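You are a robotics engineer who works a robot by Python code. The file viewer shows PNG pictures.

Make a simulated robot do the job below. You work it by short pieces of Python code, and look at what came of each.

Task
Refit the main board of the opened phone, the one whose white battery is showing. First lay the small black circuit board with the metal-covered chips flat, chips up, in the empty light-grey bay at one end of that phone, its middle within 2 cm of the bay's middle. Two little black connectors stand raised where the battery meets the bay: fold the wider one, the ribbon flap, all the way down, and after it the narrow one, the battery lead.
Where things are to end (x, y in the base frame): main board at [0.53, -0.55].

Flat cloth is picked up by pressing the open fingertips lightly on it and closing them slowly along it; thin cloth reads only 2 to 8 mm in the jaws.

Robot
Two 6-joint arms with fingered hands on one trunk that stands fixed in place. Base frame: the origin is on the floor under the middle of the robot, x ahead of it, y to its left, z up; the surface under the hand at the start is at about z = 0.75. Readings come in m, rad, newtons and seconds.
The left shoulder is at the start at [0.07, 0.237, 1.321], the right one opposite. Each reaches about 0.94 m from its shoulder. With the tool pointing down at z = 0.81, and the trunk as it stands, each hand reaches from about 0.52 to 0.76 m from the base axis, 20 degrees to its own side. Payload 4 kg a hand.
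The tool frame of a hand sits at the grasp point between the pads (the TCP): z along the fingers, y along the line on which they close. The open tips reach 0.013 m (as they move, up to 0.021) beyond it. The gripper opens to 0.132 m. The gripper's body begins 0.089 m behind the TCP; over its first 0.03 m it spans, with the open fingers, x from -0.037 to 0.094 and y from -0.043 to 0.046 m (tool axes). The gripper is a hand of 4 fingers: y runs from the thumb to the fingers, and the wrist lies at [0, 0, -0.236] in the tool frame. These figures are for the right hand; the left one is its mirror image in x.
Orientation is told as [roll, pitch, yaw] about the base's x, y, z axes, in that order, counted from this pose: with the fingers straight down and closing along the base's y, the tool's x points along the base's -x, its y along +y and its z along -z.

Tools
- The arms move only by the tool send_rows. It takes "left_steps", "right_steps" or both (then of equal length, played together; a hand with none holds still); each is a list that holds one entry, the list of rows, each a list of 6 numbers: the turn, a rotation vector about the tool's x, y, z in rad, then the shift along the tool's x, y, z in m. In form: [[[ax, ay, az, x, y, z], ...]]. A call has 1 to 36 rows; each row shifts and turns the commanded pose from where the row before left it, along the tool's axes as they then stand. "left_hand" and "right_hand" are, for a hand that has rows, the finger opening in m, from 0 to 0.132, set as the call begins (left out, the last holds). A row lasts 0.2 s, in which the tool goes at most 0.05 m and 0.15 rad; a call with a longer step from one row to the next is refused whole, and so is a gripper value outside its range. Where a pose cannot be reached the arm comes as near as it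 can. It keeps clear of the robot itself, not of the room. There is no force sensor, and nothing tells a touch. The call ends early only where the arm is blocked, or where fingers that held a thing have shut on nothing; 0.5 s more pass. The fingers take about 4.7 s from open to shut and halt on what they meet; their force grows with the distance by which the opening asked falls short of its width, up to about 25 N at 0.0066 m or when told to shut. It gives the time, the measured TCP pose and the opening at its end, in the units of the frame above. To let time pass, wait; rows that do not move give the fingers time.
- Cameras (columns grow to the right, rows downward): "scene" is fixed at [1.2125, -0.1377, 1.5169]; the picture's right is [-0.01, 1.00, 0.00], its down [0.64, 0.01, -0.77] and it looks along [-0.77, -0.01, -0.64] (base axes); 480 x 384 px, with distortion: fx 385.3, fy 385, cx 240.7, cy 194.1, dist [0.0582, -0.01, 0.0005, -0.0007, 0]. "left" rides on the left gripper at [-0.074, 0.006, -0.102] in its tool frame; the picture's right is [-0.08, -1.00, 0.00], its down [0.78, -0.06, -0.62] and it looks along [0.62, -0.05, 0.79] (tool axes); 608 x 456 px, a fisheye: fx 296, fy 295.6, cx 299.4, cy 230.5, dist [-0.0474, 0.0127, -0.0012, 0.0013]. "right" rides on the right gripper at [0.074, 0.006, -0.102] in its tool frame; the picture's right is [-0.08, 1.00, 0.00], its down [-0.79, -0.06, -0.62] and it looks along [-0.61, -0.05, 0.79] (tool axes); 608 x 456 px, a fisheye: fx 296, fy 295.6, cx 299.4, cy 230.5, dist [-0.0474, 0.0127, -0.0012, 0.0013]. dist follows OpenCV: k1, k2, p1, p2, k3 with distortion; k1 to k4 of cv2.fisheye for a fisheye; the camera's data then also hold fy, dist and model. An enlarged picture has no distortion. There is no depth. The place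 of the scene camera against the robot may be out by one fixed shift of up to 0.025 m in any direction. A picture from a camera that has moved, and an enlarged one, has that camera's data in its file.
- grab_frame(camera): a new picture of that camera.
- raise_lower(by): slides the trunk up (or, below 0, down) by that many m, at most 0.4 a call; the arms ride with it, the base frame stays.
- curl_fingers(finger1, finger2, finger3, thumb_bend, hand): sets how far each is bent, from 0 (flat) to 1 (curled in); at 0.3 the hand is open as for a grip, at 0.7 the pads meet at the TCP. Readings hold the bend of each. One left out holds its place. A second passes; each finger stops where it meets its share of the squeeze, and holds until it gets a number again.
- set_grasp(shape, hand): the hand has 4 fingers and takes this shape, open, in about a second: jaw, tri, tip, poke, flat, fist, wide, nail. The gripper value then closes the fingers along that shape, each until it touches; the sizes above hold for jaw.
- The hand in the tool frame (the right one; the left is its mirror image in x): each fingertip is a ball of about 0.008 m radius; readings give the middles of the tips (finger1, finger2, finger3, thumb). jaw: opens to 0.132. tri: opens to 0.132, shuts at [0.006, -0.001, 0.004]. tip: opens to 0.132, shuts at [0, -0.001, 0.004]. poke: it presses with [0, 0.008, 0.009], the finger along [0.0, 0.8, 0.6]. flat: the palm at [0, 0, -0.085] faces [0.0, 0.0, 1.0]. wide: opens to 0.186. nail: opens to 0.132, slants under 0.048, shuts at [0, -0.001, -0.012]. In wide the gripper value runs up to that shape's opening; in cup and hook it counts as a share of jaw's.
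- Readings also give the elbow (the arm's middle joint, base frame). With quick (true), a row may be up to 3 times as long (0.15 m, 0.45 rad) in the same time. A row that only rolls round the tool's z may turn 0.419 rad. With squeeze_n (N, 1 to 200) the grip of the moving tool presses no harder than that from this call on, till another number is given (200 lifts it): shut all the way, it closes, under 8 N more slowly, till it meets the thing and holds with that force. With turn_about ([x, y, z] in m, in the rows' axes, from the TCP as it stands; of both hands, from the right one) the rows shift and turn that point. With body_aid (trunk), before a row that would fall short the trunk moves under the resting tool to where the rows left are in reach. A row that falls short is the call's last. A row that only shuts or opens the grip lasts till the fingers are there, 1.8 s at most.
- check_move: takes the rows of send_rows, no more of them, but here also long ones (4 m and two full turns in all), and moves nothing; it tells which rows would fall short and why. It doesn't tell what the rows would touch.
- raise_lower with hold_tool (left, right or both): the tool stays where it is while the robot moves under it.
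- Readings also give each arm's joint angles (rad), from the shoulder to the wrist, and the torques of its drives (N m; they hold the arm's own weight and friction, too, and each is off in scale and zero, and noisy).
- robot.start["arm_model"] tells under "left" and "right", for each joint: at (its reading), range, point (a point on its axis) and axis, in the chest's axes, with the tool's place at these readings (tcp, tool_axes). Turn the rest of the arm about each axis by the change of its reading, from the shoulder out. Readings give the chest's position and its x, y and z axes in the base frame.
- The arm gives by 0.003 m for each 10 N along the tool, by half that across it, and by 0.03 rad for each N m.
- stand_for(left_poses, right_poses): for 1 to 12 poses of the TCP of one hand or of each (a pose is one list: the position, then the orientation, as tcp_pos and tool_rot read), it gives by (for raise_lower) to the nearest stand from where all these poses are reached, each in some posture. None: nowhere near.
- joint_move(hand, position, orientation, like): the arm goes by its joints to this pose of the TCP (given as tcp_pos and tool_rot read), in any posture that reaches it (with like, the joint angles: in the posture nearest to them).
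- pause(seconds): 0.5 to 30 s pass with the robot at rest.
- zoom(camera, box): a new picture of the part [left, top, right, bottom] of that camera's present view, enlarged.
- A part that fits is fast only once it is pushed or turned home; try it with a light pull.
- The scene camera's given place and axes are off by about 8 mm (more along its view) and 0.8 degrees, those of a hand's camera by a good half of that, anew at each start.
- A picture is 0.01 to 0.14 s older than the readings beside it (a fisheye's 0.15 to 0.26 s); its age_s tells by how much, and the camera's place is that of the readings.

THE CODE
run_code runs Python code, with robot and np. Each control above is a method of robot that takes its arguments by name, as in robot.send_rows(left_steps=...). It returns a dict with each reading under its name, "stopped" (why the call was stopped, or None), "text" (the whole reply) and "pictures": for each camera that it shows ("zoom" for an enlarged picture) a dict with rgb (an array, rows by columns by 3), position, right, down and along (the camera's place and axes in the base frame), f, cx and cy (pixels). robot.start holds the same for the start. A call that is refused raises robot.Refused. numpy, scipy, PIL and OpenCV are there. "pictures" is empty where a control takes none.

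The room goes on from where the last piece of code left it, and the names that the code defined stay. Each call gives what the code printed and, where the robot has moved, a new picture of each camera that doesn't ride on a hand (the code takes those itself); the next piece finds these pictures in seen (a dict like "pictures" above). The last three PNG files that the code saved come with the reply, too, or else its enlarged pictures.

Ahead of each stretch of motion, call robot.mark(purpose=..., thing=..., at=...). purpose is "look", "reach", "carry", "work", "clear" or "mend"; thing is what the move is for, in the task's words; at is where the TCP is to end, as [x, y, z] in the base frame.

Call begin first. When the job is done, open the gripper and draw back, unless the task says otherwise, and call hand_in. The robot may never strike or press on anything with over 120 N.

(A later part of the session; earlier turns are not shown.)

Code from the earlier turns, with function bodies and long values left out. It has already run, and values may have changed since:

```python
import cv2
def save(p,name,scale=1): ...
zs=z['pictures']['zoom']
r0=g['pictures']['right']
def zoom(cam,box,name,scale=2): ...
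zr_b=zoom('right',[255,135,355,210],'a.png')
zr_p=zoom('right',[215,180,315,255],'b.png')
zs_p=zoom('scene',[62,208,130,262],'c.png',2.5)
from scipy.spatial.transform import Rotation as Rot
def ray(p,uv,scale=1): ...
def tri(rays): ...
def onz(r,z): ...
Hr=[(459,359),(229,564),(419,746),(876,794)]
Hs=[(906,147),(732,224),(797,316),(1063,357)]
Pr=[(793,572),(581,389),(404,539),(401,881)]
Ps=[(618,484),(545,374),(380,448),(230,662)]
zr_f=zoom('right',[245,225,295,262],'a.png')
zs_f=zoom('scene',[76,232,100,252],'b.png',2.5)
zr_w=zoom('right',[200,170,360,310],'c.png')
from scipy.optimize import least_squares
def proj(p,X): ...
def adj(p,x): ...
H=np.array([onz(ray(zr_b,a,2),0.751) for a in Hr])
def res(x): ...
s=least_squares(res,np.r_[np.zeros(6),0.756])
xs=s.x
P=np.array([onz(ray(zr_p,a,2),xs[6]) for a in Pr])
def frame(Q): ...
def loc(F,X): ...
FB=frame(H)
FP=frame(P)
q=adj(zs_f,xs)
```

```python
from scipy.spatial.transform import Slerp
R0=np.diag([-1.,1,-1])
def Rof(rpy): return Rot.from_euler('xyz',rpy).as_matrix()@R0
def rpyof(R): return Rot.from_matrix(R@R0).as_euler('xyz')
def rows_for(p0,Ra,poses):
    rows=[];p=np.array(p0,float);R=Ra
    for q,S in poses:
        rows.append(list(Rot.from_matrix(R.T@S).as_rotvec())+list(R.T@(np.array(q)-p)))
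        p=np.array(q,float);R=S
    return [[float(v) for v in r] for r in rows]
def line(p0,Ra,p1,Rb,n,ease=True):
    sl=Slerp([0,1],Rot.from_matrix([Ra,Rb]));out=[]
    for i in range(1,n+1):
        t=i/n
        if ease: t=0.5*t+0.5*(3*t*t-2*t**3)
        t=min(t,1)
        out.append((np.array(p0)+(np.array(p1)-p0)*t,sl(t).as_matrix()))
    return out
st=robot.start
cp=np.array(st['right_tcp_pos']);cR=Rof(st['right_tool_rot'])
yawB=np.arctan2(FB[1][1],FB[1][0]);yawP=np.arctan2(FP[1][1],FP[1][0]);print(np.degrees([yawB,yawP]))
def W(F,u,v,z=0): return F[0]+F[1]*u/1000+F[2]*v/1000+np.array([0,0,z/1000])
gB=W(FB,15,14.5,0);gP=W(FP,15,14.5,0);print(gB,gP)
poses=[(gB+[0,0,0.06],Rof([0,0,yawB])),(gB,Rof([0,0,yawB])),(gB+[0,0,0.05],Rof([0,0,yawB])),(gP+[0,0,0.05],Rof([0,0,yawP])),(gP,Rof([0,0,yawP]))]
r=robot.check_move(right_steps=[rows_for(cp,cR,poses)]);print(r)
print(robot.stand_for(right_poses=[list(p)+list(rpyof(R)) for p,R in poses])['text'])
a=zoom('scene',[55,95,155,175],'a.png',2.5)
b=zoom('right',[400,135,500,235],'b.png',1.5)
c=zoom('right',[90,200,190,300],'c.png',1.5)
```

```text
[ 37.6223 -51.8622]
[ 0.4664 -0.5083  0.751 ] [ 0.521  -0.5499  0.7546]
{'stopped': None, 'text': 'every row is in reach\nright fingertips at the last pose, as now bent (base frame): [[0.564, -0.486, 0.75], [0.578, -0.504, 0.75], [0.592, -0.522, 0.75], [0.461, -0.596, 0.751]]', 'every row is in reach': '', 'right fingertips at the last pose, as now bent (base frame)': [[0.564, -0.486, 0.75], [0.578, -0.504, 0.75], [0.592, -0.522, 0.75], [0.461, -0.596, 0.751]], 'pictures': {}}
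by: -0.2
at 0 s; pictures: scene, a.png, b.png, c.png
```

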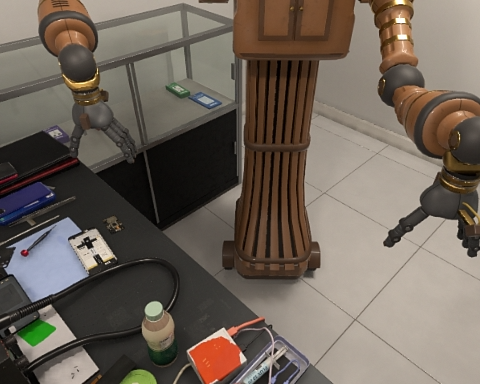

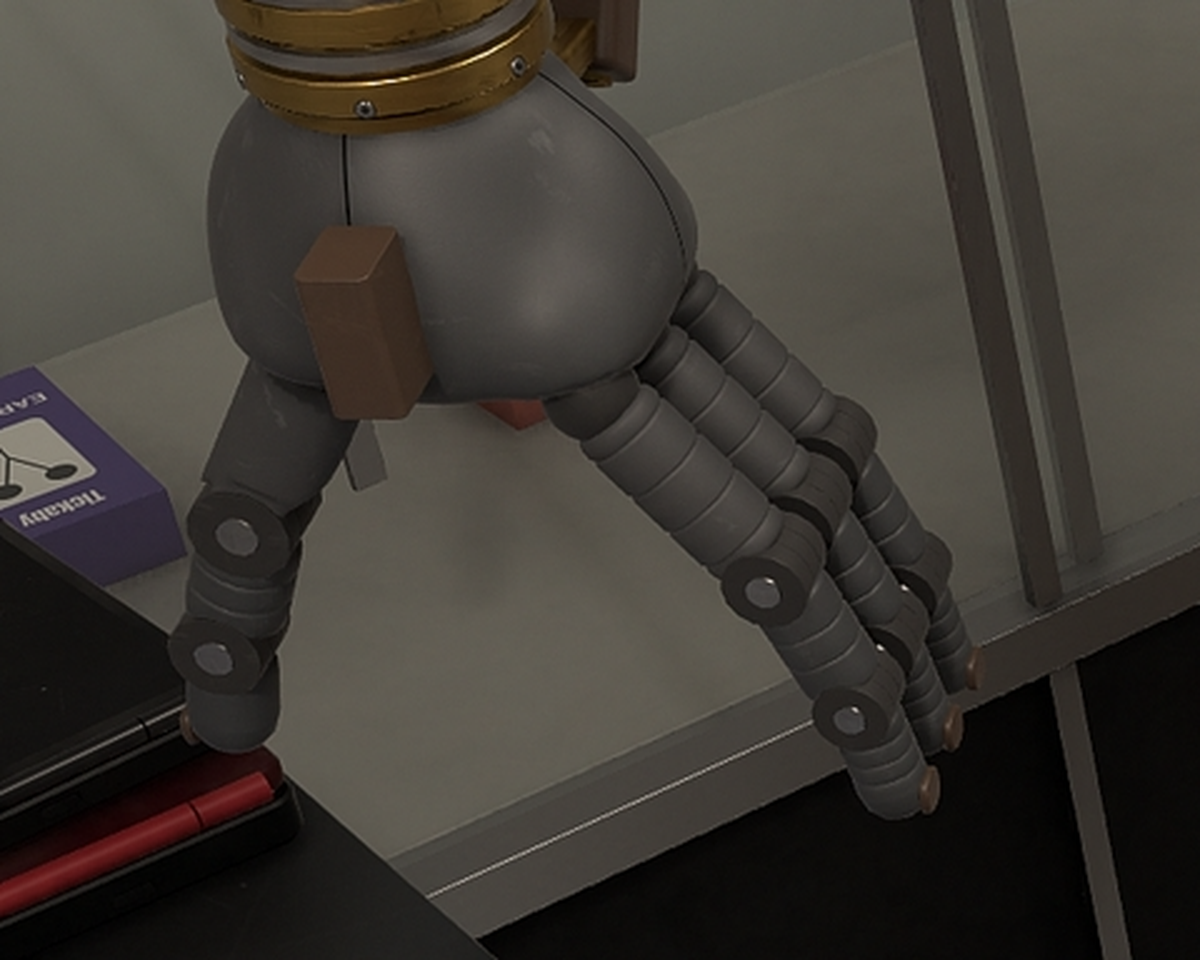

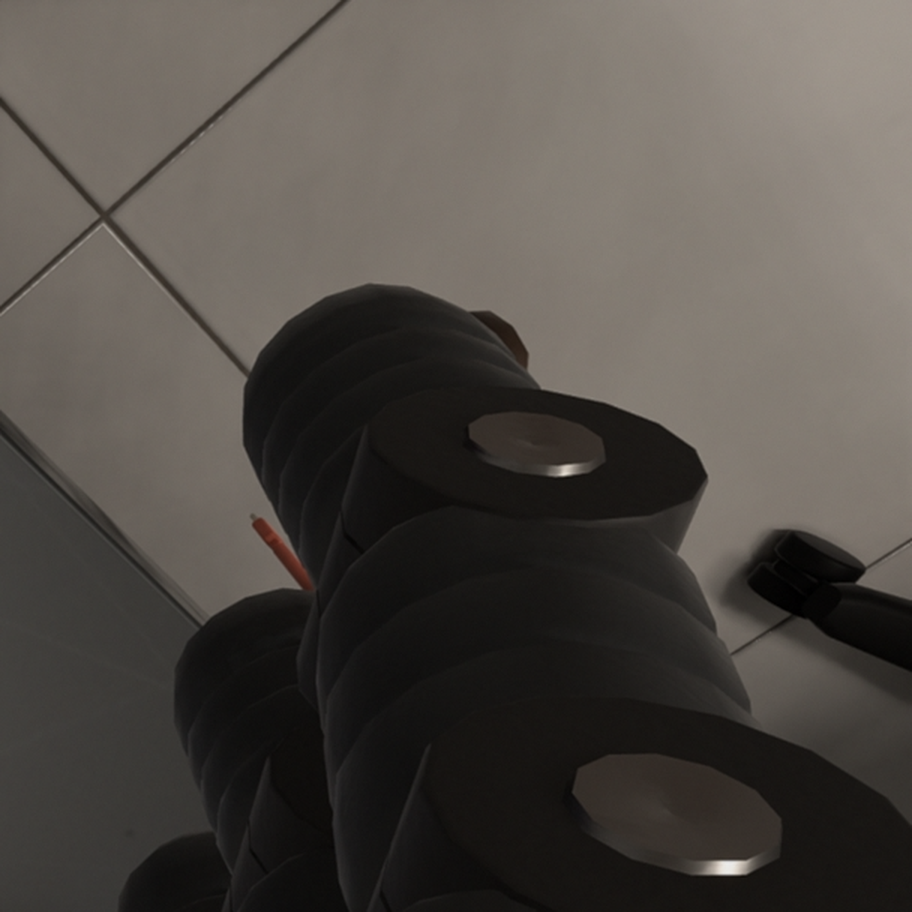

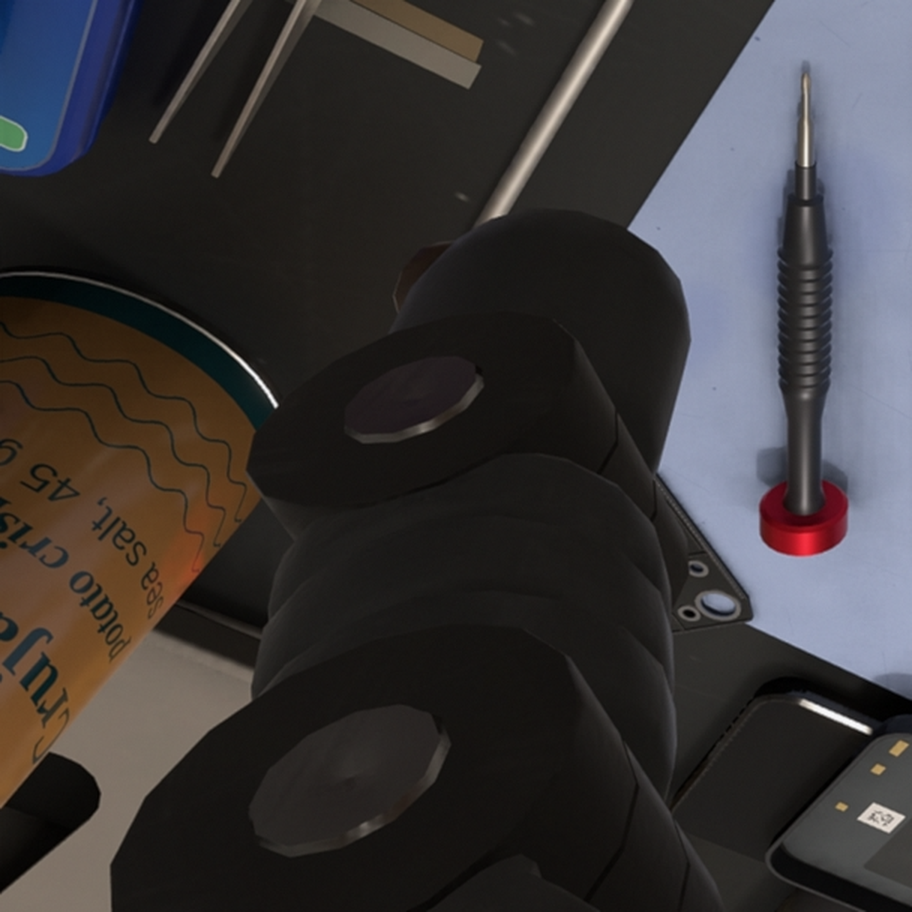

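```python
AM=st['arm_model']['right']
def fk(qj):
    R=np.eye(3);t=np.zeros(3)
    for i in range(7):
        ax=np.array(AM['axis'][i])
        if np.linalg.norm(ax)<.5: continue
        Ri=Rot.from_rotvec(ax/np.linalg.norm(ax)*(qj[i]-AM['at'][i])).as_matrix();pt=np.array(AM['point'][i])
        t=t+R@(pt-Ri@pt);R=R@Ri
    return t+R@np.array(AM['tcp']),R@np.array(AM['tool_axes']).T
def ik(p,R,q0,chest=1.319):
    def f(qj):
        a,b=fk(qj);return np.r_[a+[0,0,chest]-p,0.3*Rot.from_matrix(b.T@R).as_rotvec(),qj[2]]
    s=least_squares(f,q0);return s.x,np.abs(s.fun).max()
print(np.array(AM['range']).T)
for ch in(1.319,1.219,1.119):
    qj=np.array(AM['at'])
    for p,R in poses:
        qj,e=ik(p,R,qj,ch);print(ch,qj,round(e,4))
for p,R in poses: print(robot.stand_for(right_poses=[list(p)+list(rpyof(R))])['text'])
```

```text
[[-1.1519 -0.4014  0.      0.0349 -2.8623 -2.0071 -3.002 ]
 [ 2.9671  2.5656  0.      2.5133  2.8623  2.0071  3.002 ]]
1.319 [ 0.091   0.7245 -0.      1.5111 -2.4199  1.6172  0.8746] 0.0
1.319 [ 0.1086  0.6294  0.      1.3565 -2.515   1.506   0.7885] 0.0
1.319 [ 0.0922  0.708  -0.      1.4879 -2.4369  1.6001  0.8604] 0.0
1.319 [ 0.3325  0.6518  0.      1.1832 -2.531   1.5891  2.2446] 0.0
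1.319 [ 0.3573  0.5923  0.      1.0294 -2.5882  1.47    2.1827] 0.0
1.219 [ 0.1164  0.897  -0.      1.6932 -2.2297  1.7631  1.0116] 0.0
1.219 [ 0.093   0.7925 -0.      1.5944 -2.3475  1.6805  0.9312] 0.0
1.219 [ 0.1107  0.8797 -0.      1.6788 -2.2498  1.7501  0.9988] 0.0
1.219 [ 0.3533  0.7691  0.      1.3903 -2.4091  1.7922  2.3477] 0.0
1.219 [ 0.3322  0.7117  0.      1.3007 -2.4702  1.6946  2.2995] 0.0
1.119 [ 0.2208  1.0463  0.      1.7921 -2.0405  1.8977  1.1163] 0.0
1.119 [ 0.147   0.9637 -0.      1.7425 -2.1497  1.8141  1.0594] 0.0
1.119 [ 0.2058  1.0348  0.      1.7858 -2.057   1.8823  1.1082] 0.0
1.119 [ 0.4595  0.8585 -0.      1.4994 -2.3081  1.9831  2.4171] 0.0
1.119 [ 0.3955  0.8197 -0.      1.4559 -2.3527  1.8867  2.3878] 0.0
by: 0.0
by: -0.1
by: 0.0
by: -0.2
by: -0.2
at 0 s; pictures: scene
```

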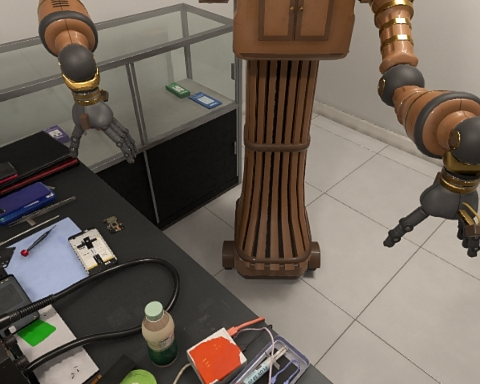

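```python
log=[]
def show(r):
    log.append(r)
    for k in('stopped','clock','right_tcp_pos','right_tool_rot','right_gripper_width','right_bend','right_fingertips','right_joint angles','right_joint torques','chest position'): print(k,r.get(k))
def go(poses,**kw):
    global cp,cR
    r=robot.send_rows(right_steps=[rows_for(cp,cR,poses)],**kw)
    cp,cR=np.array(poses[-1][0],float),poses[-1][1]
    show(r);print('cmd',cp,rpyof(cR));return r
tgt=W(FB,15,14.5,0);tgt[2]=0.80
robot.mark(purpose='reach',thing='main board',at=[float(v) for v in tgt])
show(robot.set_grasp(shape='nail',hand='right'))
r=go(line(cp,cR,tgt,Rof([0,0,yawB]),14),right_hand=0.048)
r1=robot.grab_frame(camera='right')['pictures']['right'];save(r1,'a.png',2)
s1=zoom('scene',[60,150,170,238],'b.png',2.5)
```

```text
stopped None
clock 0.9
right_tcp_pos [0.3997, -0.4953, 0.939]
right_tool_rot [0.001, -0.001, 0.0]
right_gripper_width 0.132
right_bend [0.06, 0.3, 0.06, 0.25]
right_fingertips [[0.0233, 0.0993, -0.009], [0.0005, 0.074, 0.0042], [-0.0236, 0.0986, -0.0092], [-0.0003, -0.076, 0.004]]
right_joint angles [-0.398, 1.55, 0.0, 1.958, -1.749, 1.211, 1.986]
right_joint torques [7.47, 15.5, 0.31, 1.01, 0.16, -0.02, -0.01]
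chest position [0.0002, -0.0, 1.319]
stopped None
clock 4.2
right_tcp_pos [0.4651, -0.5085, 0.8003]
right_tool_rot [0.001, 0.0, 0.658]
right_gripper_width 0.0484
right_bend [0.02, 0.59, 0.02, 0.42]
right_fingertips [[0.0231, 0.1022, -0.0122], [-0.0001, 0.0319, -0.0109], [-0.0232, 0.1015, -0.0119], [0.0004, -0.0335, -0.0121]]
right_joint angles [0.086, 0.709, 0.0, 1.489, -2.433, 1.595, 0.86]
right_joint torques [9.04, 13.4, -0.22, 6.08, 0.04, 0.02, -0.02]
chest position [0.0001, -0.0, 1.3191]
cmd [ 0.4664 -0.5083  0.8   ] [0.     0.     0.6566]
at 4 s; pictures: scene, a.png, b.png
```

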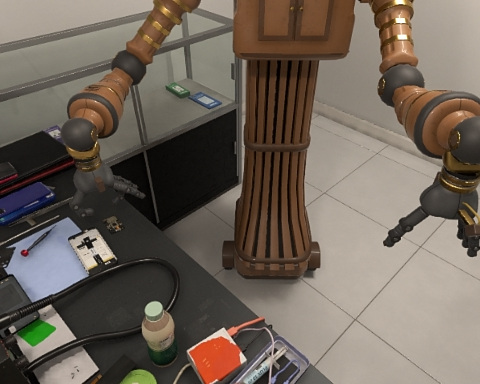

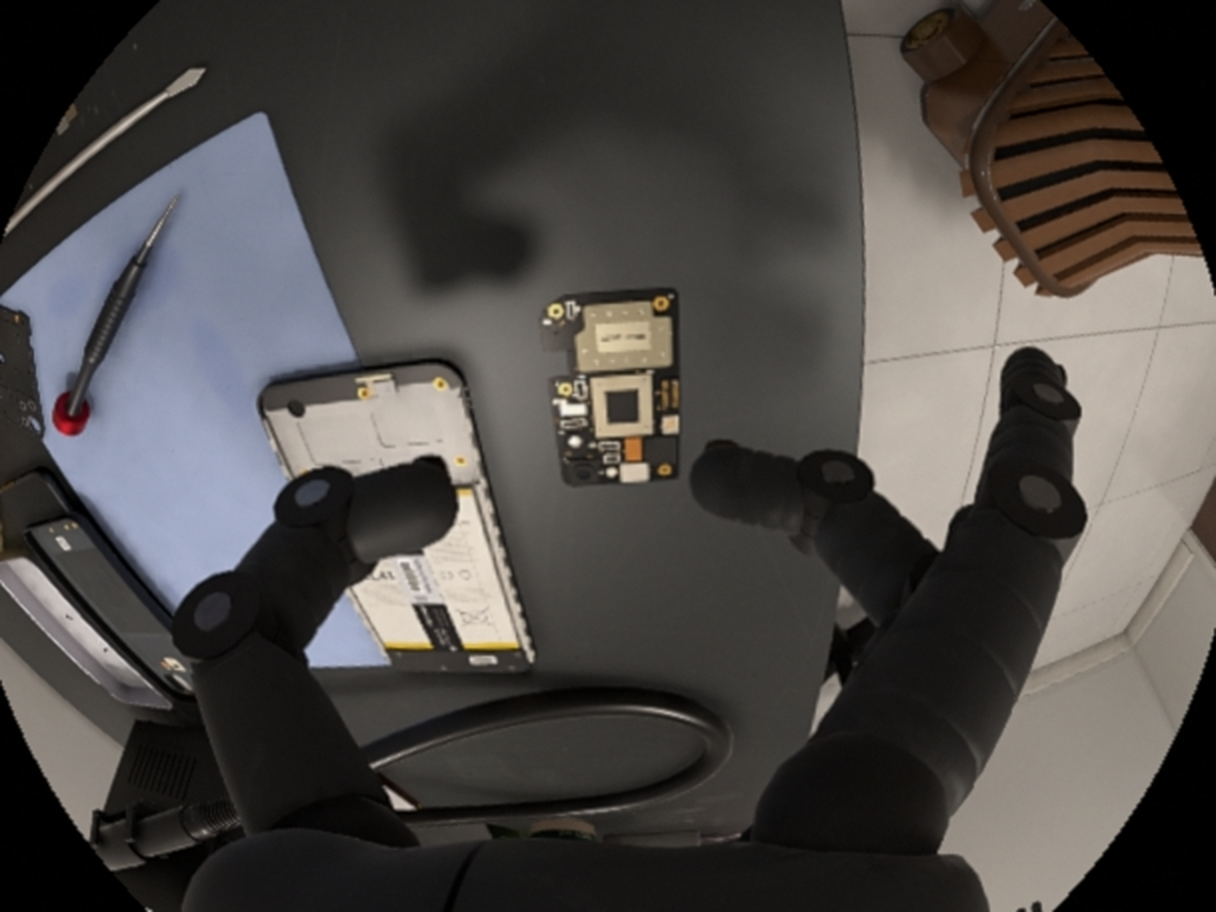

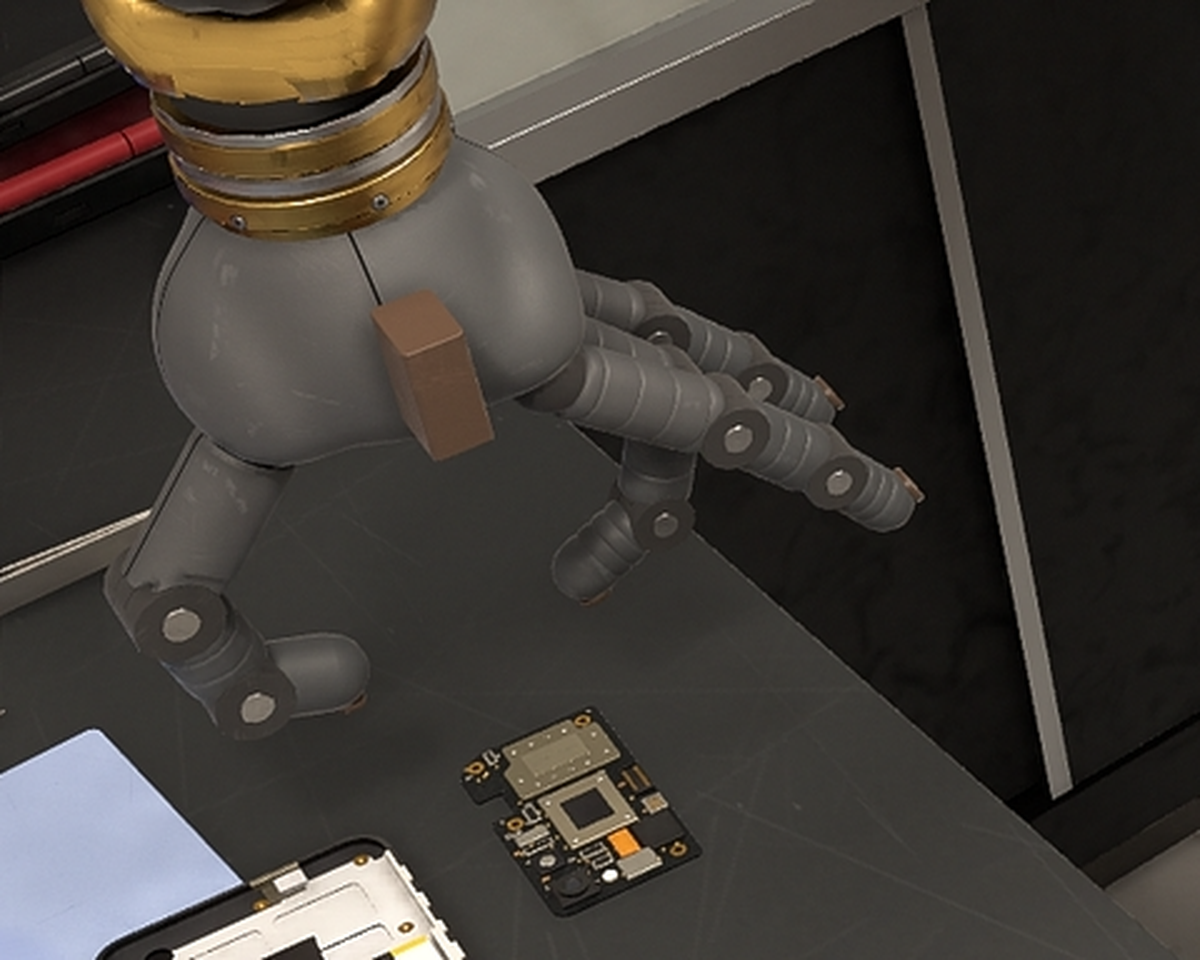

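```python
z1_b=zoom('right',[250,135,365,250],'a.png')
z1_p=zoom('right',[125,160,255,270],'b.png')
z1_f=zoom('right',[130,170,450,330],'c.png')
```

```text
at 4 s; pictures: a.png, b.png, c.png
```

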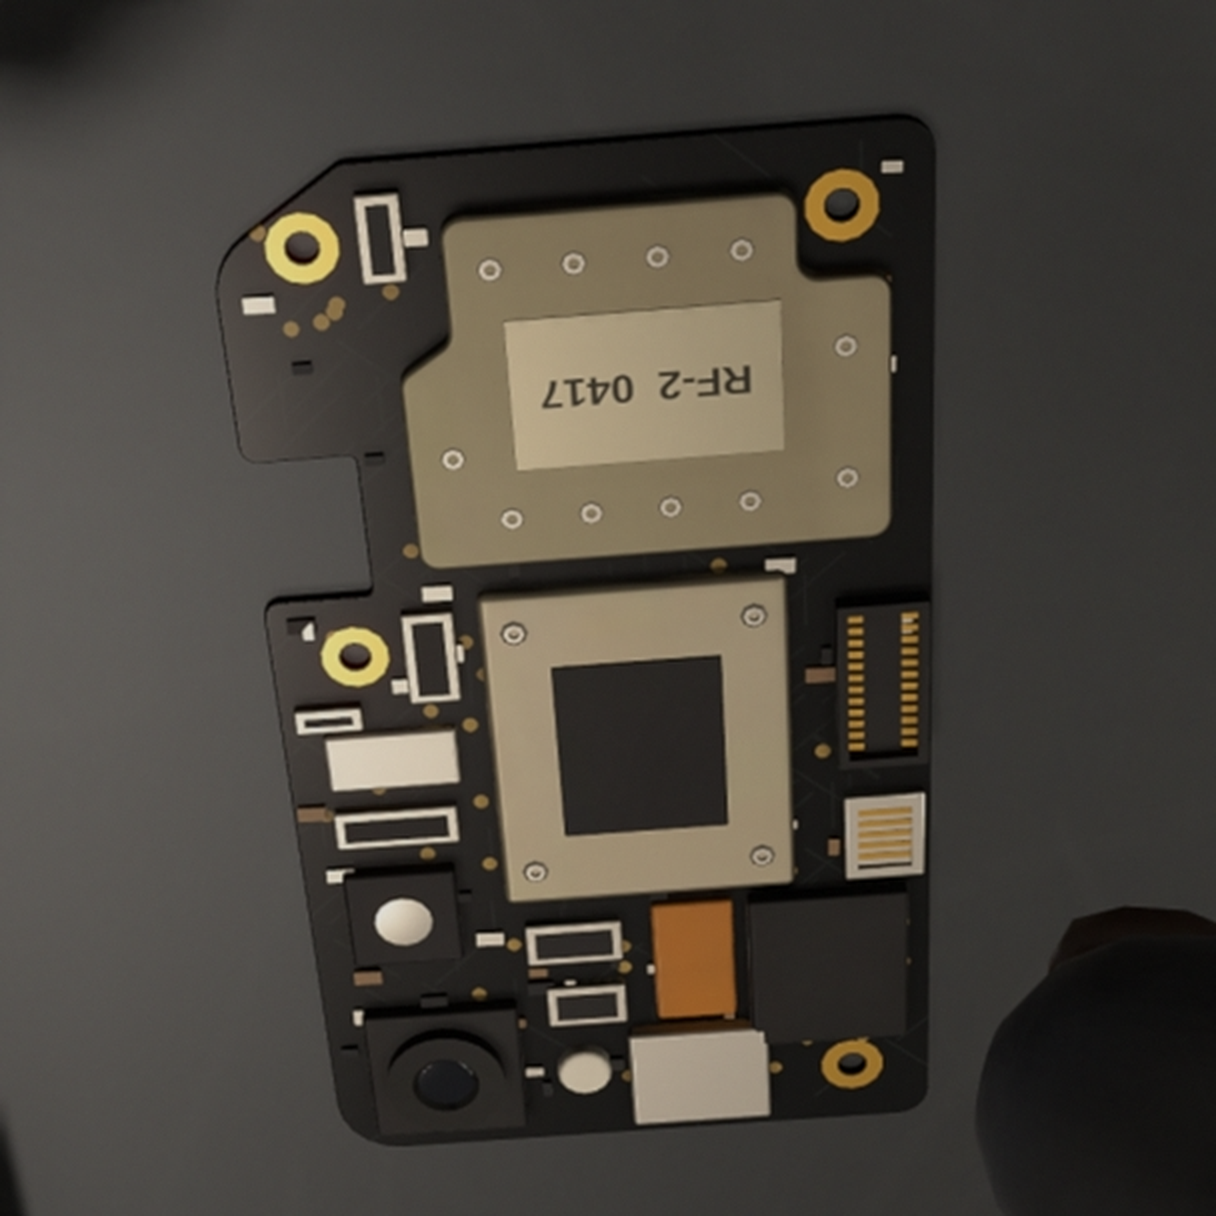

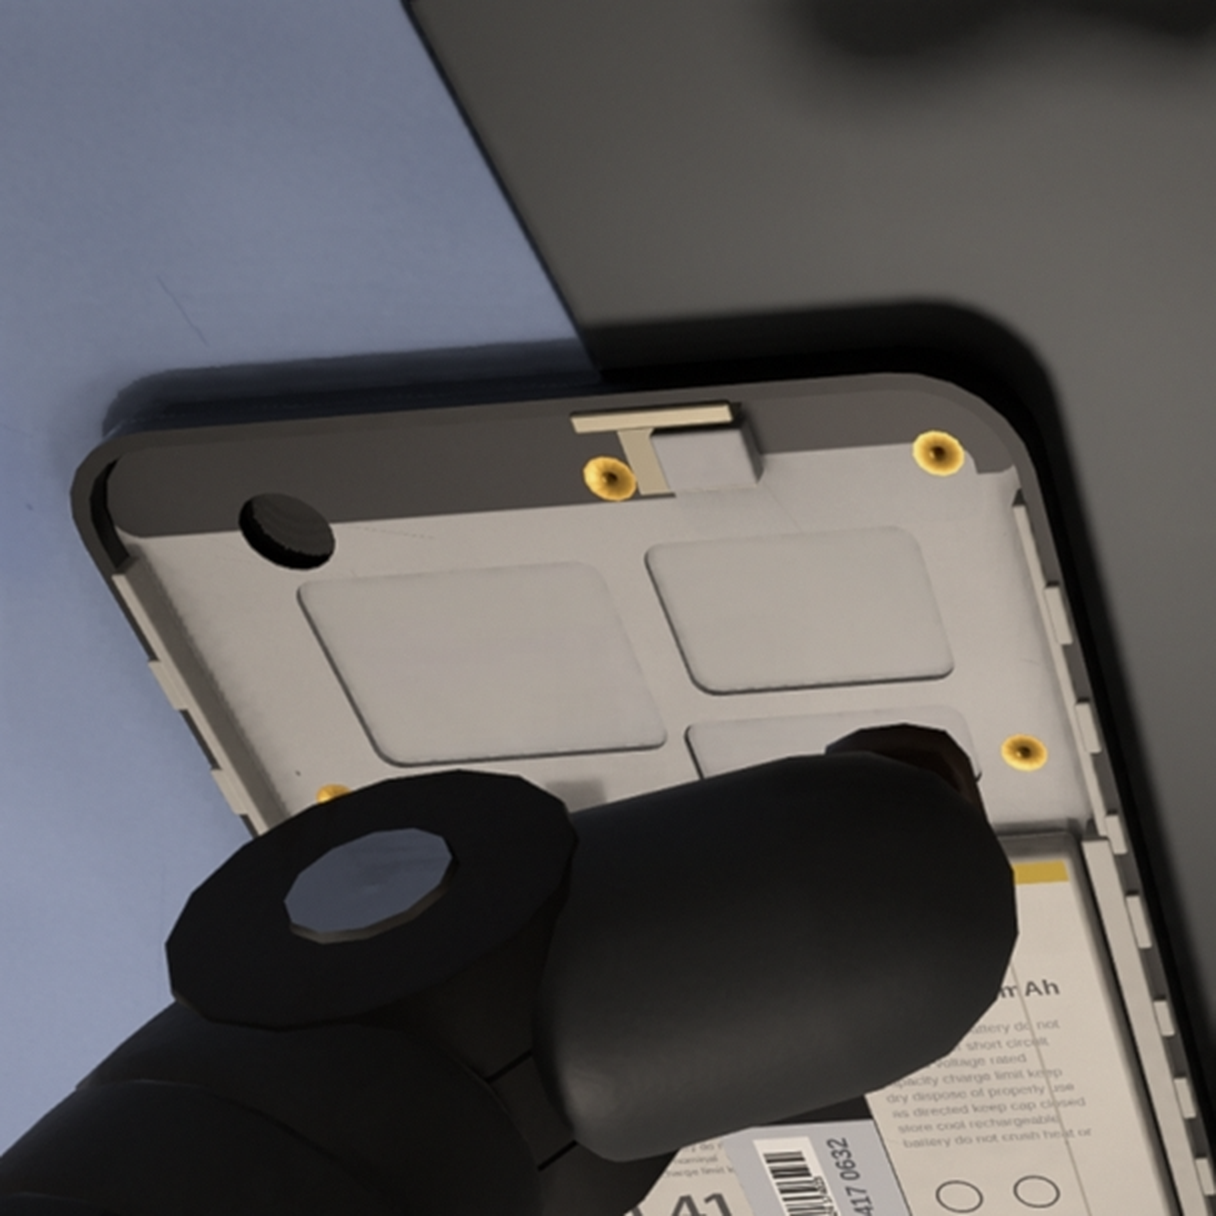

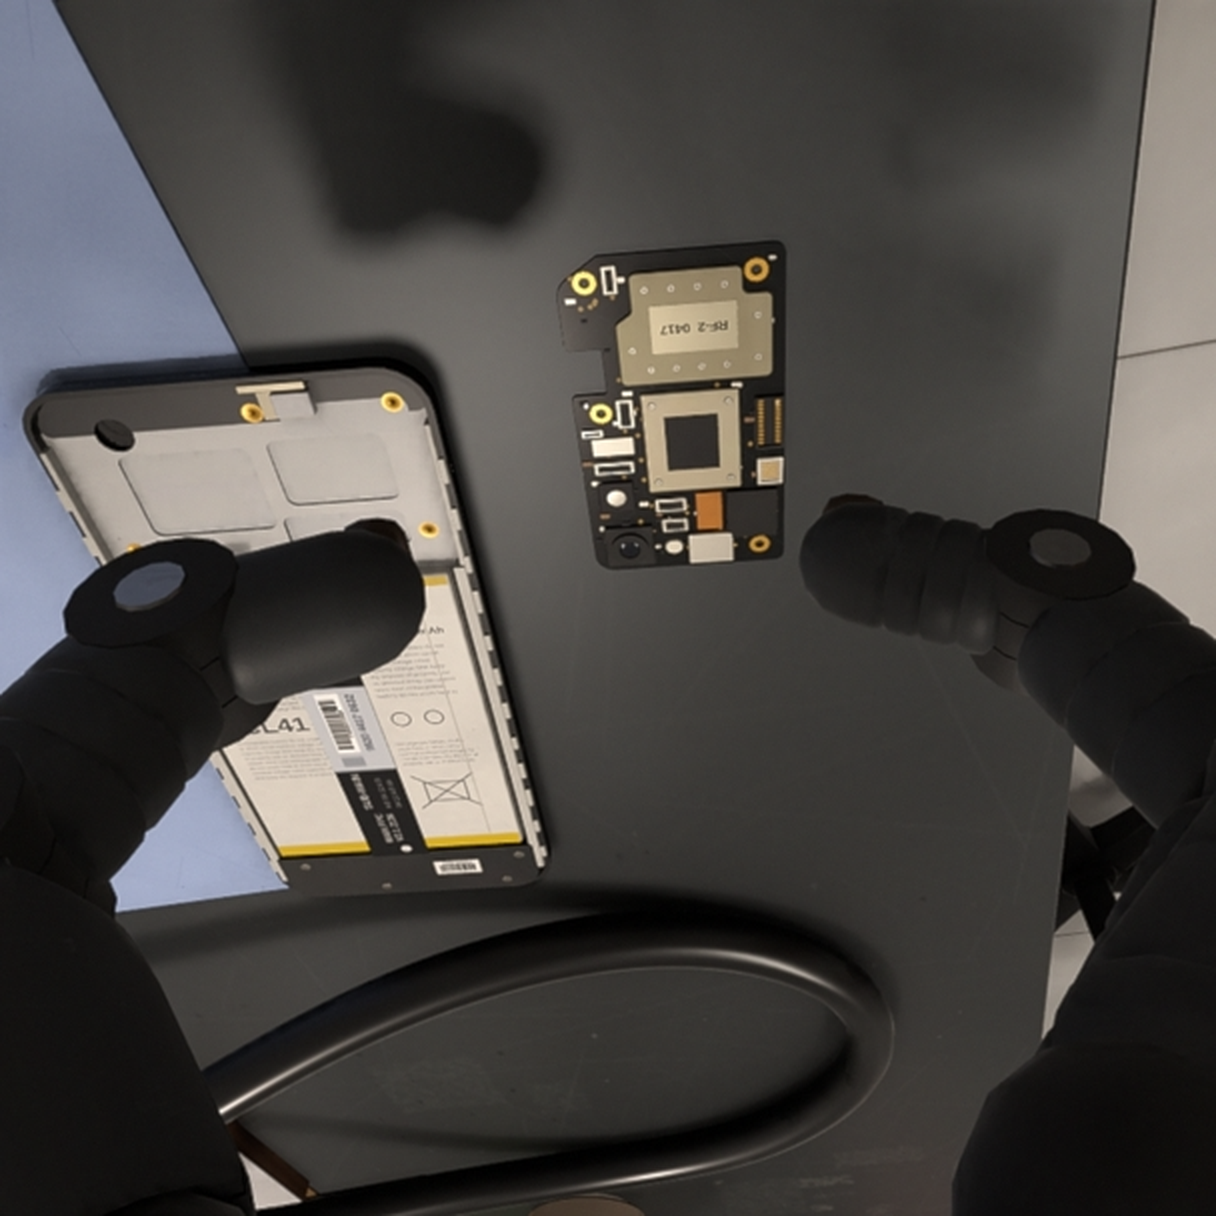

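```python
def bright(p,name,scale=2,g=0.55):
    a=(np.clip(np.asarray(p['rgb'])/255.,0,1)**g*255).astype(np.uint8)
    save({'rgb':a},name,scale)
z1_t=zoom('right',[135,205,245,300],'a.png');bright(z1_t,'a.png')
z1_g=zoom('right',[335,195,445,290],'b.png');bright(z1_g,'b.png')
s1_f=zoom('scene',[70,182,130,230],'c.png',2.5);bright(s1_f,'c.png',2.5)
```

```text
at 4 s; pictures: a.png, b.png, c.png
```

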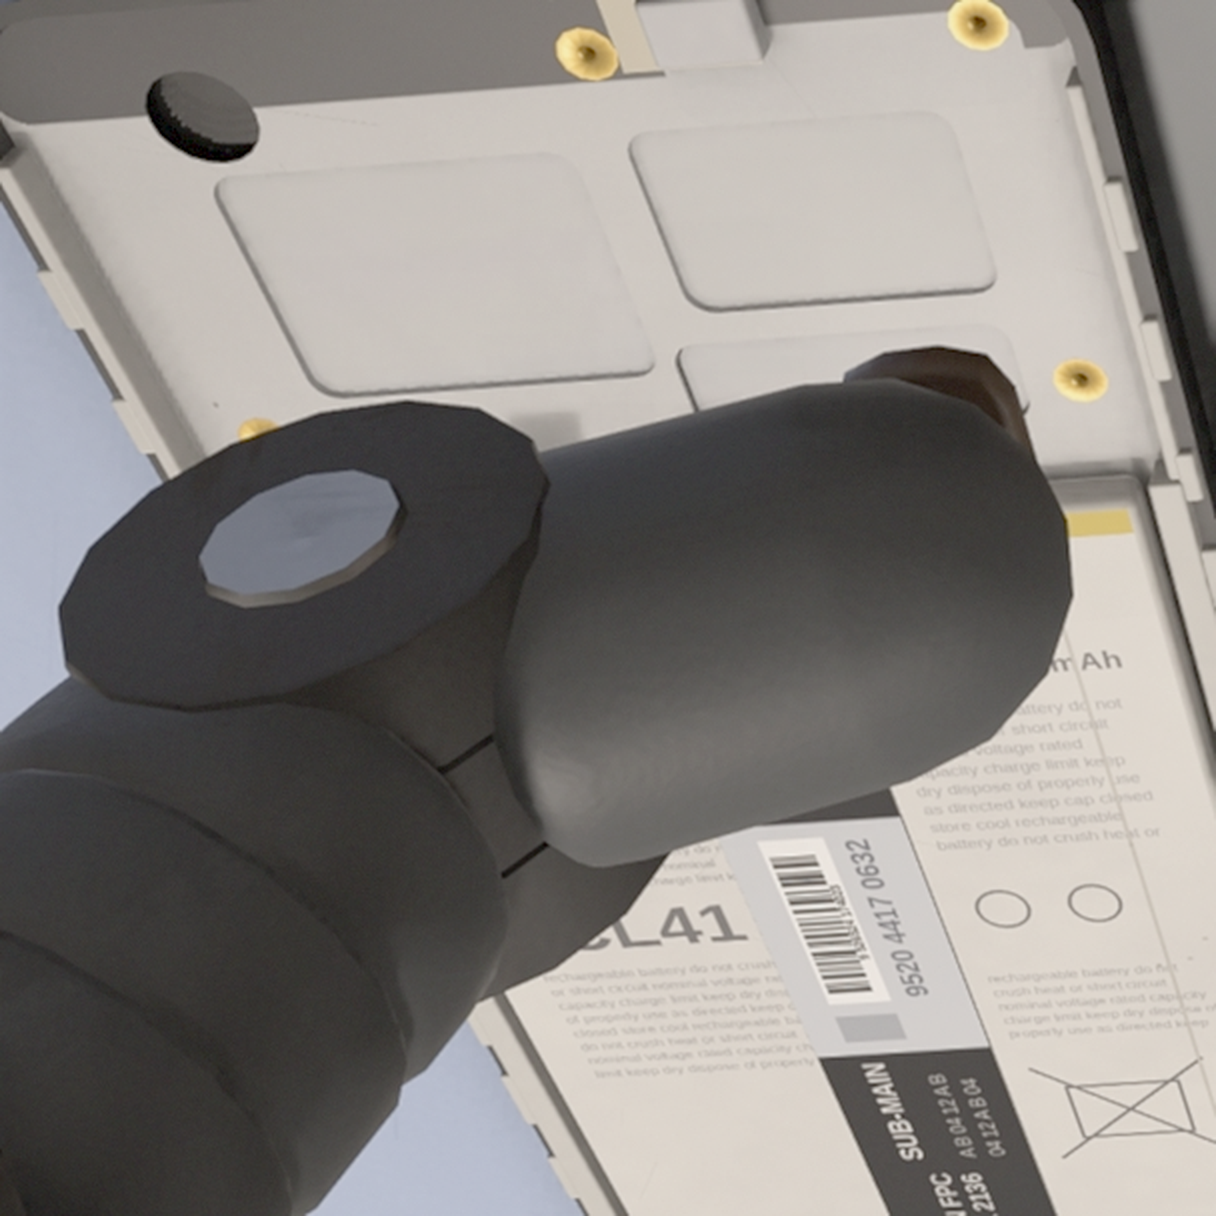

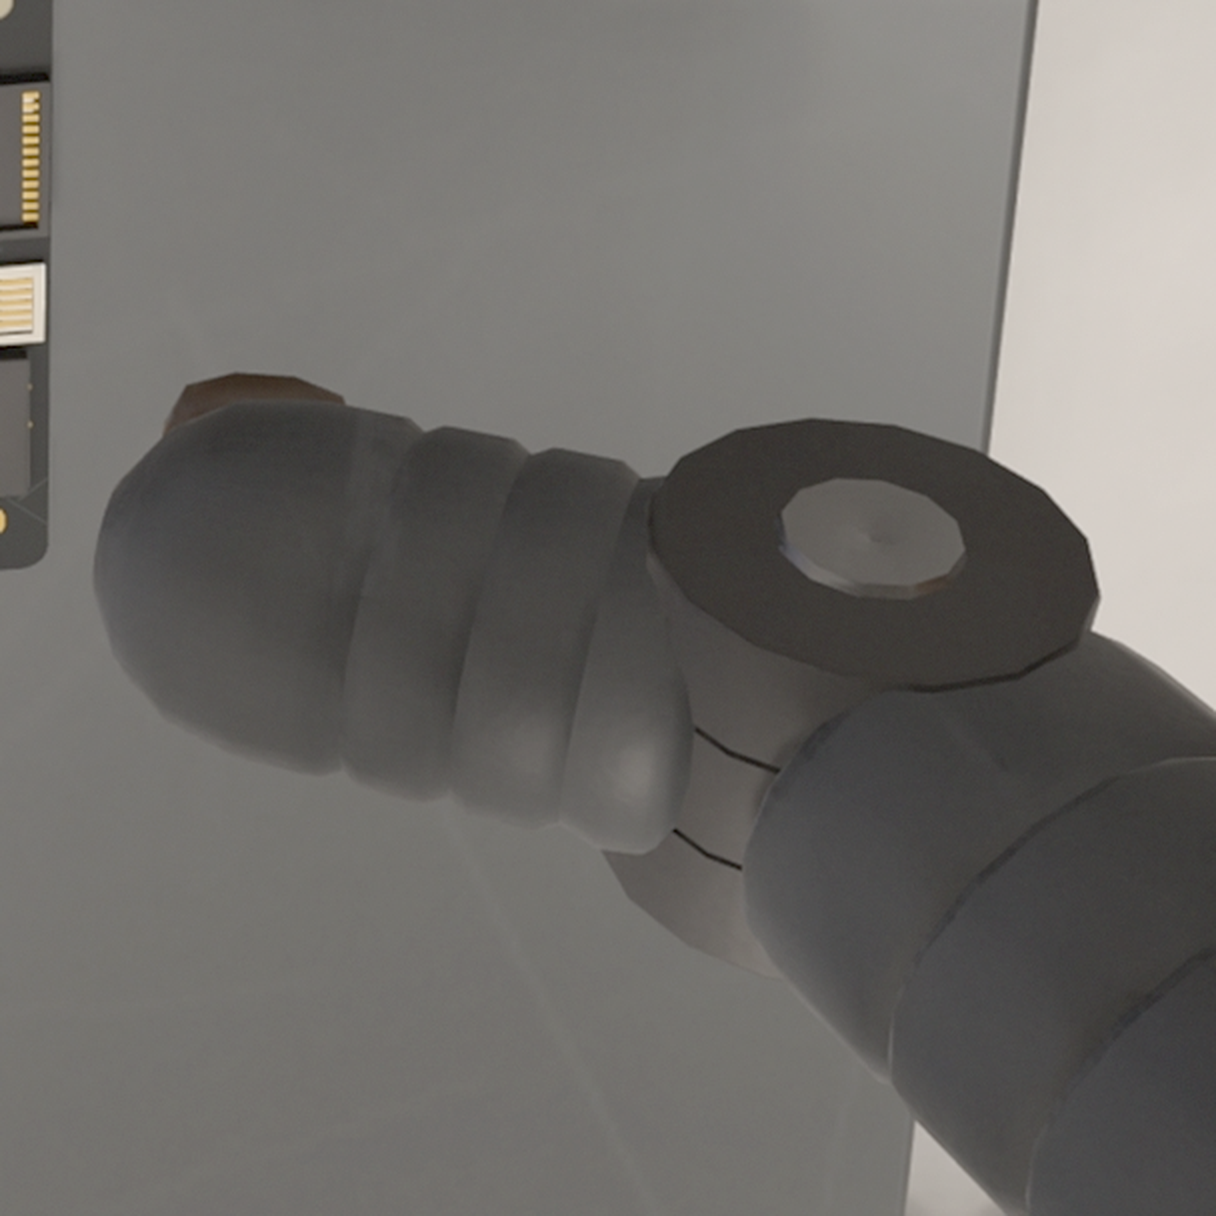

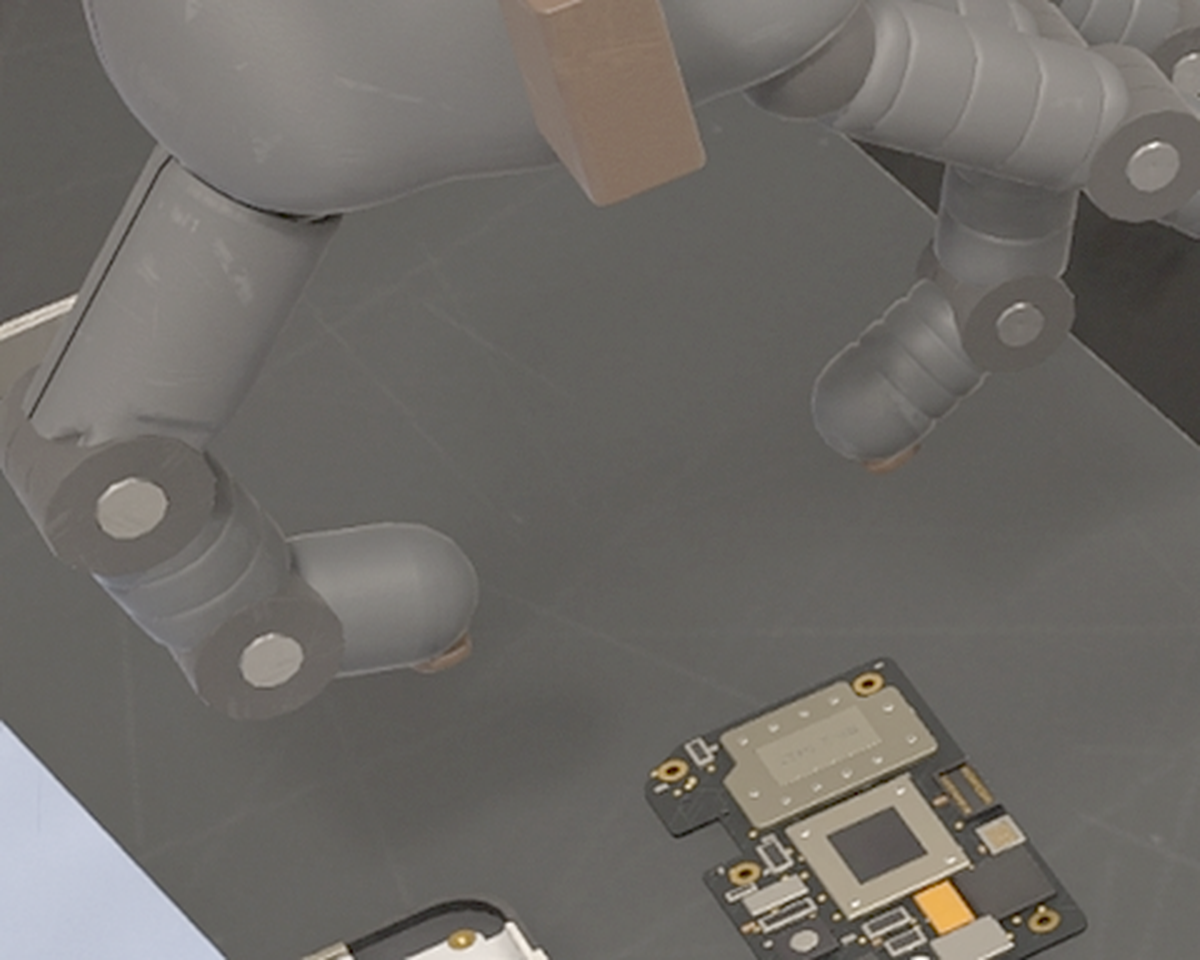

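```python
# views: name -> (tcp pos, R)
views={0:(np.array(st['right_tcp_pos']),Rof(st['right_tool_rot'])),1:(np.array(log[-1]['right_tcp_pos']),Rof(log[-1]['right_tool_rot']))}
obs=[] # (point name, pic, uv, scale, view or 'S')
def add(pic,scale,view,**pts):
    for k,v in pts.items(): obs.append((k,pic,v,scale,view))
add(zr_b,2,0,H1=Hr[0],H2=Hr[1],H3=Hr[2],H4=Hr[3],S1=(593,589),S2=(483,681),S3=(601,799),S4=(713,711))
add(zs_p,2.5,'S',H1=Hs[0],H2=Hs[1],H3=Hs[2],H4=Hs[3],P1=Ps[0],P2=Ps[1],P3=Ps[2],P4=Ps[3])
add(zr_p,2,0,P1=Pr[0],P2=Pr[1],P3=Pr[2],P4=Pr[3])
add(z1_b,2,1,H1=(842,204),H2=(302,247),H3=(355,656),H4=(852,1063),S1=(754,615),S2=(513,633),S3=(535,872),S4=(762,855))
add(z1_p,2,1,P1=(1024,751),P2=(938,453),P3=(609,479),C1=(959,1196),C2=(1036,1191))
add(zr_f,2,0,C1=(1033,659),C2=(1101,611))
add(zs_f,2.5,'S',C1=(986,746),C2=(1099,693))
add(z1_f,2,1,E1=(518,855),E2=(507,879),E3=(387,885),E4=(305,866),E5=(406,848))
add(zr_w,2,0,E1=(1019,767),E2=(1034,811),E3=(900,892),E4=(790,909),E5=(881,825))
add(zs,2,'S',E1=(618,571),E2=(618,610),E3=(482,679),E4=(383,688),E5=(492,612))
add(r0,2,0,T1=(352,389),T2=(324,333));add(r1,2,1,T1=(179,195),T2=(205,71))
sil=[ # pic, scale, camview, handview, centre(tool), key, points
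 (z1_g,2,1,1,'f1',[(95,570),(108,495),(160,437),(230,405),(110,645),(160,712)]),
 (z1_t,2,1,1,'t1',[(1072,590),(1065,520),(1030,445),(960,397),(890,381),(1055,670),(990,740)]),
 (s1_f,2.5,'S',1,'f1',[(812,405),(820,372),(822,440),(845,458),(870,462)]),
 (s1_f,2.5,'S',1,'t1',[(478,590),(465,550),(435,528),(470,625),(400,522)])]
tips={'f1':np.array([0,0.0319,-0.0112]),'t1':np.array([0,-0.0335,-0.012])}
def camray(pic,uv,scale):
    o,d=ray(pic,uv,scale);return o,d
def fix(o,d,view,c):
    if view=='S': return o+c['s'][:3],Rot.from_rotvec(c['s'][3:]).apply(d)
    p,R=views[view];e=c['v'].get(view,np.zeros(6))
    o2=o+R@c['h'][:3];d2=Rot.from_rotvec(R@c['h'][3:]).apply(d)
    E=Rot.from_rotvec(e[3:])
    return p+e[:3]+E.apply(o2-p),E.apply(d2)
def BA(verbose=True):
    global cal,pts
    names=sorted({o[0] for o in obs});vs=list(views);tk=list(tips)
    rs=[camray(o[1],o[2],o[3]) for o in obs]
    srs=[[camray(s[0],uv,s[1]) for uv in s[5]] for s in sil]
    X0=[onz([r for r,o in zip(rs,obs) if o[0]==n and o[4]!='S'][0],0.755) for n in names]
    def unpack(x):
        c={'h':x[:6],'s':x[6:12],'rad':x[12:14]};i=14
        c['v']={v:x[i+6*k:i+6*k+6] for k,v in enumerate(vs)};i+=6*len(vs)
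        c['t']={t:x[i+3*k:i+3*k+3] for k,t in enumerate(tk)};i+=3*len(tk)
        return c,dict(zip(names,x[i:].reshape(-1,3)))
    def f(x):
        c,Pt=unpack(x);r=[]
        for (o,d),ob in zip(rs,obs):
            o,d=fix(o,d,ob[4],c);w=Pt[ob[0]]-o
            r.append(np.cross(w/np.linalg.norm(w),d)*ob[1]['f']*ob[3]/1.5)
        for s,rr in zip(sil,srs):
            p,R=views[s[3]];e=c['v'][s[3]];C=p+e[:3]+Rot.from_rotvec(e[3:]).apply(R@(tips[s[4]]+c['t'][s[4]]))
            for o,d in rr:
                o,d=fix(o,d,s[2],c);r.append([(np.linalg.norm(np.cross(C-o,d))-c['rad'][0 if s[4][0]=='f' else 1])/0.0002])
        r+=[c['h'][:3]/0.003,c['h'][3:]/0.006,c['s'][:3]/0.015,c['s'][3:]/0.01,(c['rad']-[0.008,0.009])/0.0005]
        for v in vs: r+=[c['v'][v][:3]/0.0004,c['v'][v][3:]/0.001]
        for t in tk: r.append(c['t'][t]/0.0003)
        return np.concatenate(r)
    x0=np.r_[np.zeros(12),0.008,0.009,np.zeros(6*len(vs)+3*len(tk)),np.ravel(X0)]
    s=least_squares(f,x0,x_scale=0.001,loss='soft_l1',f_scale=2,max_nfev=30)
    cal,pts=unpack(s.x);sd,sp=unpack(np.sqrt(np.diag(np.linalg.inv(s.jac.T@s.jac))))
    if verbose:
        print('cost',s.cost,len(s.fun));print(cal);print('sd h',sd['h'])
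        for n in names: print(n,pts[n],sp[n])
BA()
def cray(pic,uv,scale,view): return fix(*ray(pic,uv,scale),view,cal)
```

```text
cost 15.927264818823417 223
{'h': array([ 0.007 ,  0.0042, -0.0032, -0.0101,  0.0033, -0.0039]), 's': array([ 0.0235,  0.0058,  0.0003,  0.002 , -0.0077, -0.0009]), 'rad': array([0.0079, 0.0093]), 'v': {0: array([-0.    , -0.    , -0.0002, -0.0001,  0.0002,  0.0003]), 1: array([ 0.    , -0.0004,  0.0002,  0.0001, -0.0001, -0.0003])}, 't': {'f1': array([-0.0001, -0.0001,  0.0004]), 't1': array([ 0.0001,  0.    , -0.0003])}}
sd h [0.0005 0.0005 0.0006 0.0029 0.0028 0.004 ]
C1 [ 0.5671 -0.5039  0.7587] [0.0007 0.0007 0.0007]
C2 [ 0.5624 -0.4979  0.7586] [0.0007 0.0007 0.0007]
E1 [ 0.6    -0.4557  0.7589] [0.0009 0.0008 0.0008]
E2 [ 0.6118 -0.4528  0.7589] [0.001  0.0009 0.0009]
E3 [ 0.6323 -0.479   0.7588] [0.001  0.0009 0.0009]
E4 [ 0.6352 -0.501   0.7589] [0.001  0.0009 0.0009]
E5 [ 0.6129 -0.4821  0.7592] [0.001  0.0009 0.0009]
H1 [ 0.4386 -0.4985  0.7515] [0.0005 0.0006 0.0007]
H2 [ 0.4565 -0.5215  0.7516] [0.0005 0.0006 0.0007]
H3 [ 0.4768 -0.5058  0.7515] [0.0005 0.0006 0.0007]
H4 [ 0.4855 -0.4621  0.7516] [0.0006 0.0006 0.0007]
P1 [ 0.5163 -0.5215  0.755 ] [0.0006 0.0006 0.0007]
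P2 [ 0.4933 -0.5394  0.7551] [0.0006 0.0006 0.0007]
P3 [ 0.5092 -0.5597  0.7551] [0.0007 0.0006 0.0007]
P4 [ 0.553  -0.5683  0.7552] [0.0008 0.0007 0.0008]
S1 [ 0.4611 -0.488   0.7528] [0.0005 0.0006 0.0008]
S2 [ 0.47   -0.499   0.7523] [0.0006 0.0006 0.0008]
S3 [ 0.4832 -0.4887  0.7529] [0.0006 0.0006 0.0008]
S4 [ 0.4747 -0.4775  0.7526] [0.0006 0.0006 0.0008]
T1 [ 0.4787 -0.6462  0.7499] [0.0076 0.0085 0.0139]
T2 [ 0.4409 -0.6564  0.7434] [0.0023 0.0045 0.0068]
at 4 s; pictures: none, as the robot has not moved
```

```python
H=np.array([pts['H%d'%i] for i in(1,2,3,4)]);P=np.array([pts['P%d'%i] for i in(1,2,3,4)])
FB=frame(H);FP=frame(P)
yawB=np.arctan2(FB[1][1],FB[1][0]);yawP=np.arctan2(FP[1][1],FP[1][0]);print(np.degrees([yawB,yawP]))
print([loc(FB,h) for h in H]);print([loc(FP,h) for h in P])
for c in [(900,117),(935,200),(933,450),(928,1050),(850,1113),(420,1145),(335,1080),(268,610),(372,590),(358,460),(243,455),(218,290),(340,162)]:
    print(c,loc(FB,onz(cray(z1_b,c,2,1),0.7515)))
cp=np.array([0.4652,-0.5083,0.8000])
Rg=Rof([0,0,yawB])
g=W(FB,9.5,14.5)+Rg@np.array([0,0.0005,0]);g[2]=0.751
print(g)
robot.mark(purpose='reach',thing='main board',at=[float(v) for v in g])
ps=[]
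for t,z in zip([.2,.5,.8,.95,1,1,1,1],[.795,.785,.774,.765,.759,.755,.7525,.751]):
    q=cp+(g-cp)*t;q[2]=z;ps.append((q,Rg))
r=go(ps)
z2=zoom('right',[190,160,400,320],'a.png');bright(z2,'a.png',2,0.7)
s2=zoom('scene',[80,195,140,243],'b.png',2.5);bright(s2,'b.png',2.5)
```

```text
[ 37.881  -51.9242]
[array([0., 0., 0.]), array([ 0.0141, 29.1521,  0.0703]), array([25.7055, 29.176 ,  0.006 ]), array([59.4008, -0.    ,  0.0354])]
[array([0., 0., 0.]), array([-0.0852, 29.2075,  0.1024]), array([25.7093, 29.1906,  0.103 ]), array([59.4484,  0.    ,  0.1895])]
(900, 117) [-4.5209 -3.0816 -0.016 ]
(935, 200) [ 0.211 -4.96  -0.016]
(933, 450) [15.0516 -4.9698 -0.016 ]
(928, 1050) [58.7322 -4.9854 -0.016 ]
(850, 1113) [63.6875  0.1848 -0.016 ]
(420, 1145) [63.957  29.0902 -0.016 ]
(335, 1080) [57.8542 34.129  -0.016 ]
(268, 610) [22.1758 33.9147 -0.016 ]
(372, 590) [21.3611 27.6913 -0.016 ]
(358, 460) [12.9427 27.5709 -0.016 ]
(243, 455) [12.0863 34.0177 -0.016 ]
(218, 290) [ 2.1147 34.0321 -0.016 ]
(340, 162) [-4.5146 26.5757 -0.016 ]
[ 0.4547 -0.5037  0.751 ]
stopped None
clock 6.2
right_tcp_pos [0.4549, -0.5034, 0.7515]
right_tool_rot [0.001, 0.0, 0.658]
right_gripper_width 0.0484
right_bend [0.02, 0.59, 0.02, 0.42]
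right_fingertips [[0.0231, 0.1022, -0.0122], [-0.0001, 0.0319, -0.0109], [-0.0232, 0.1015, -0.0119], [0.0004, -0.0335, -0.0121]]
right_joint angles [0.063, 0.642, 0.0, 1.407, -2.498, 1.503, 0.815]
right_joint torques [9.81, 12.03, -0.3, 6.08, 0.05, 0.01, -0.07]
chest position [0.0002, -0.0001, 1.3191]
cmd [ 0.4547 -0.5037  0.751 ] [0.     0.     0.6611]
at 6 s; pictures: scene, a.png, b.png
```

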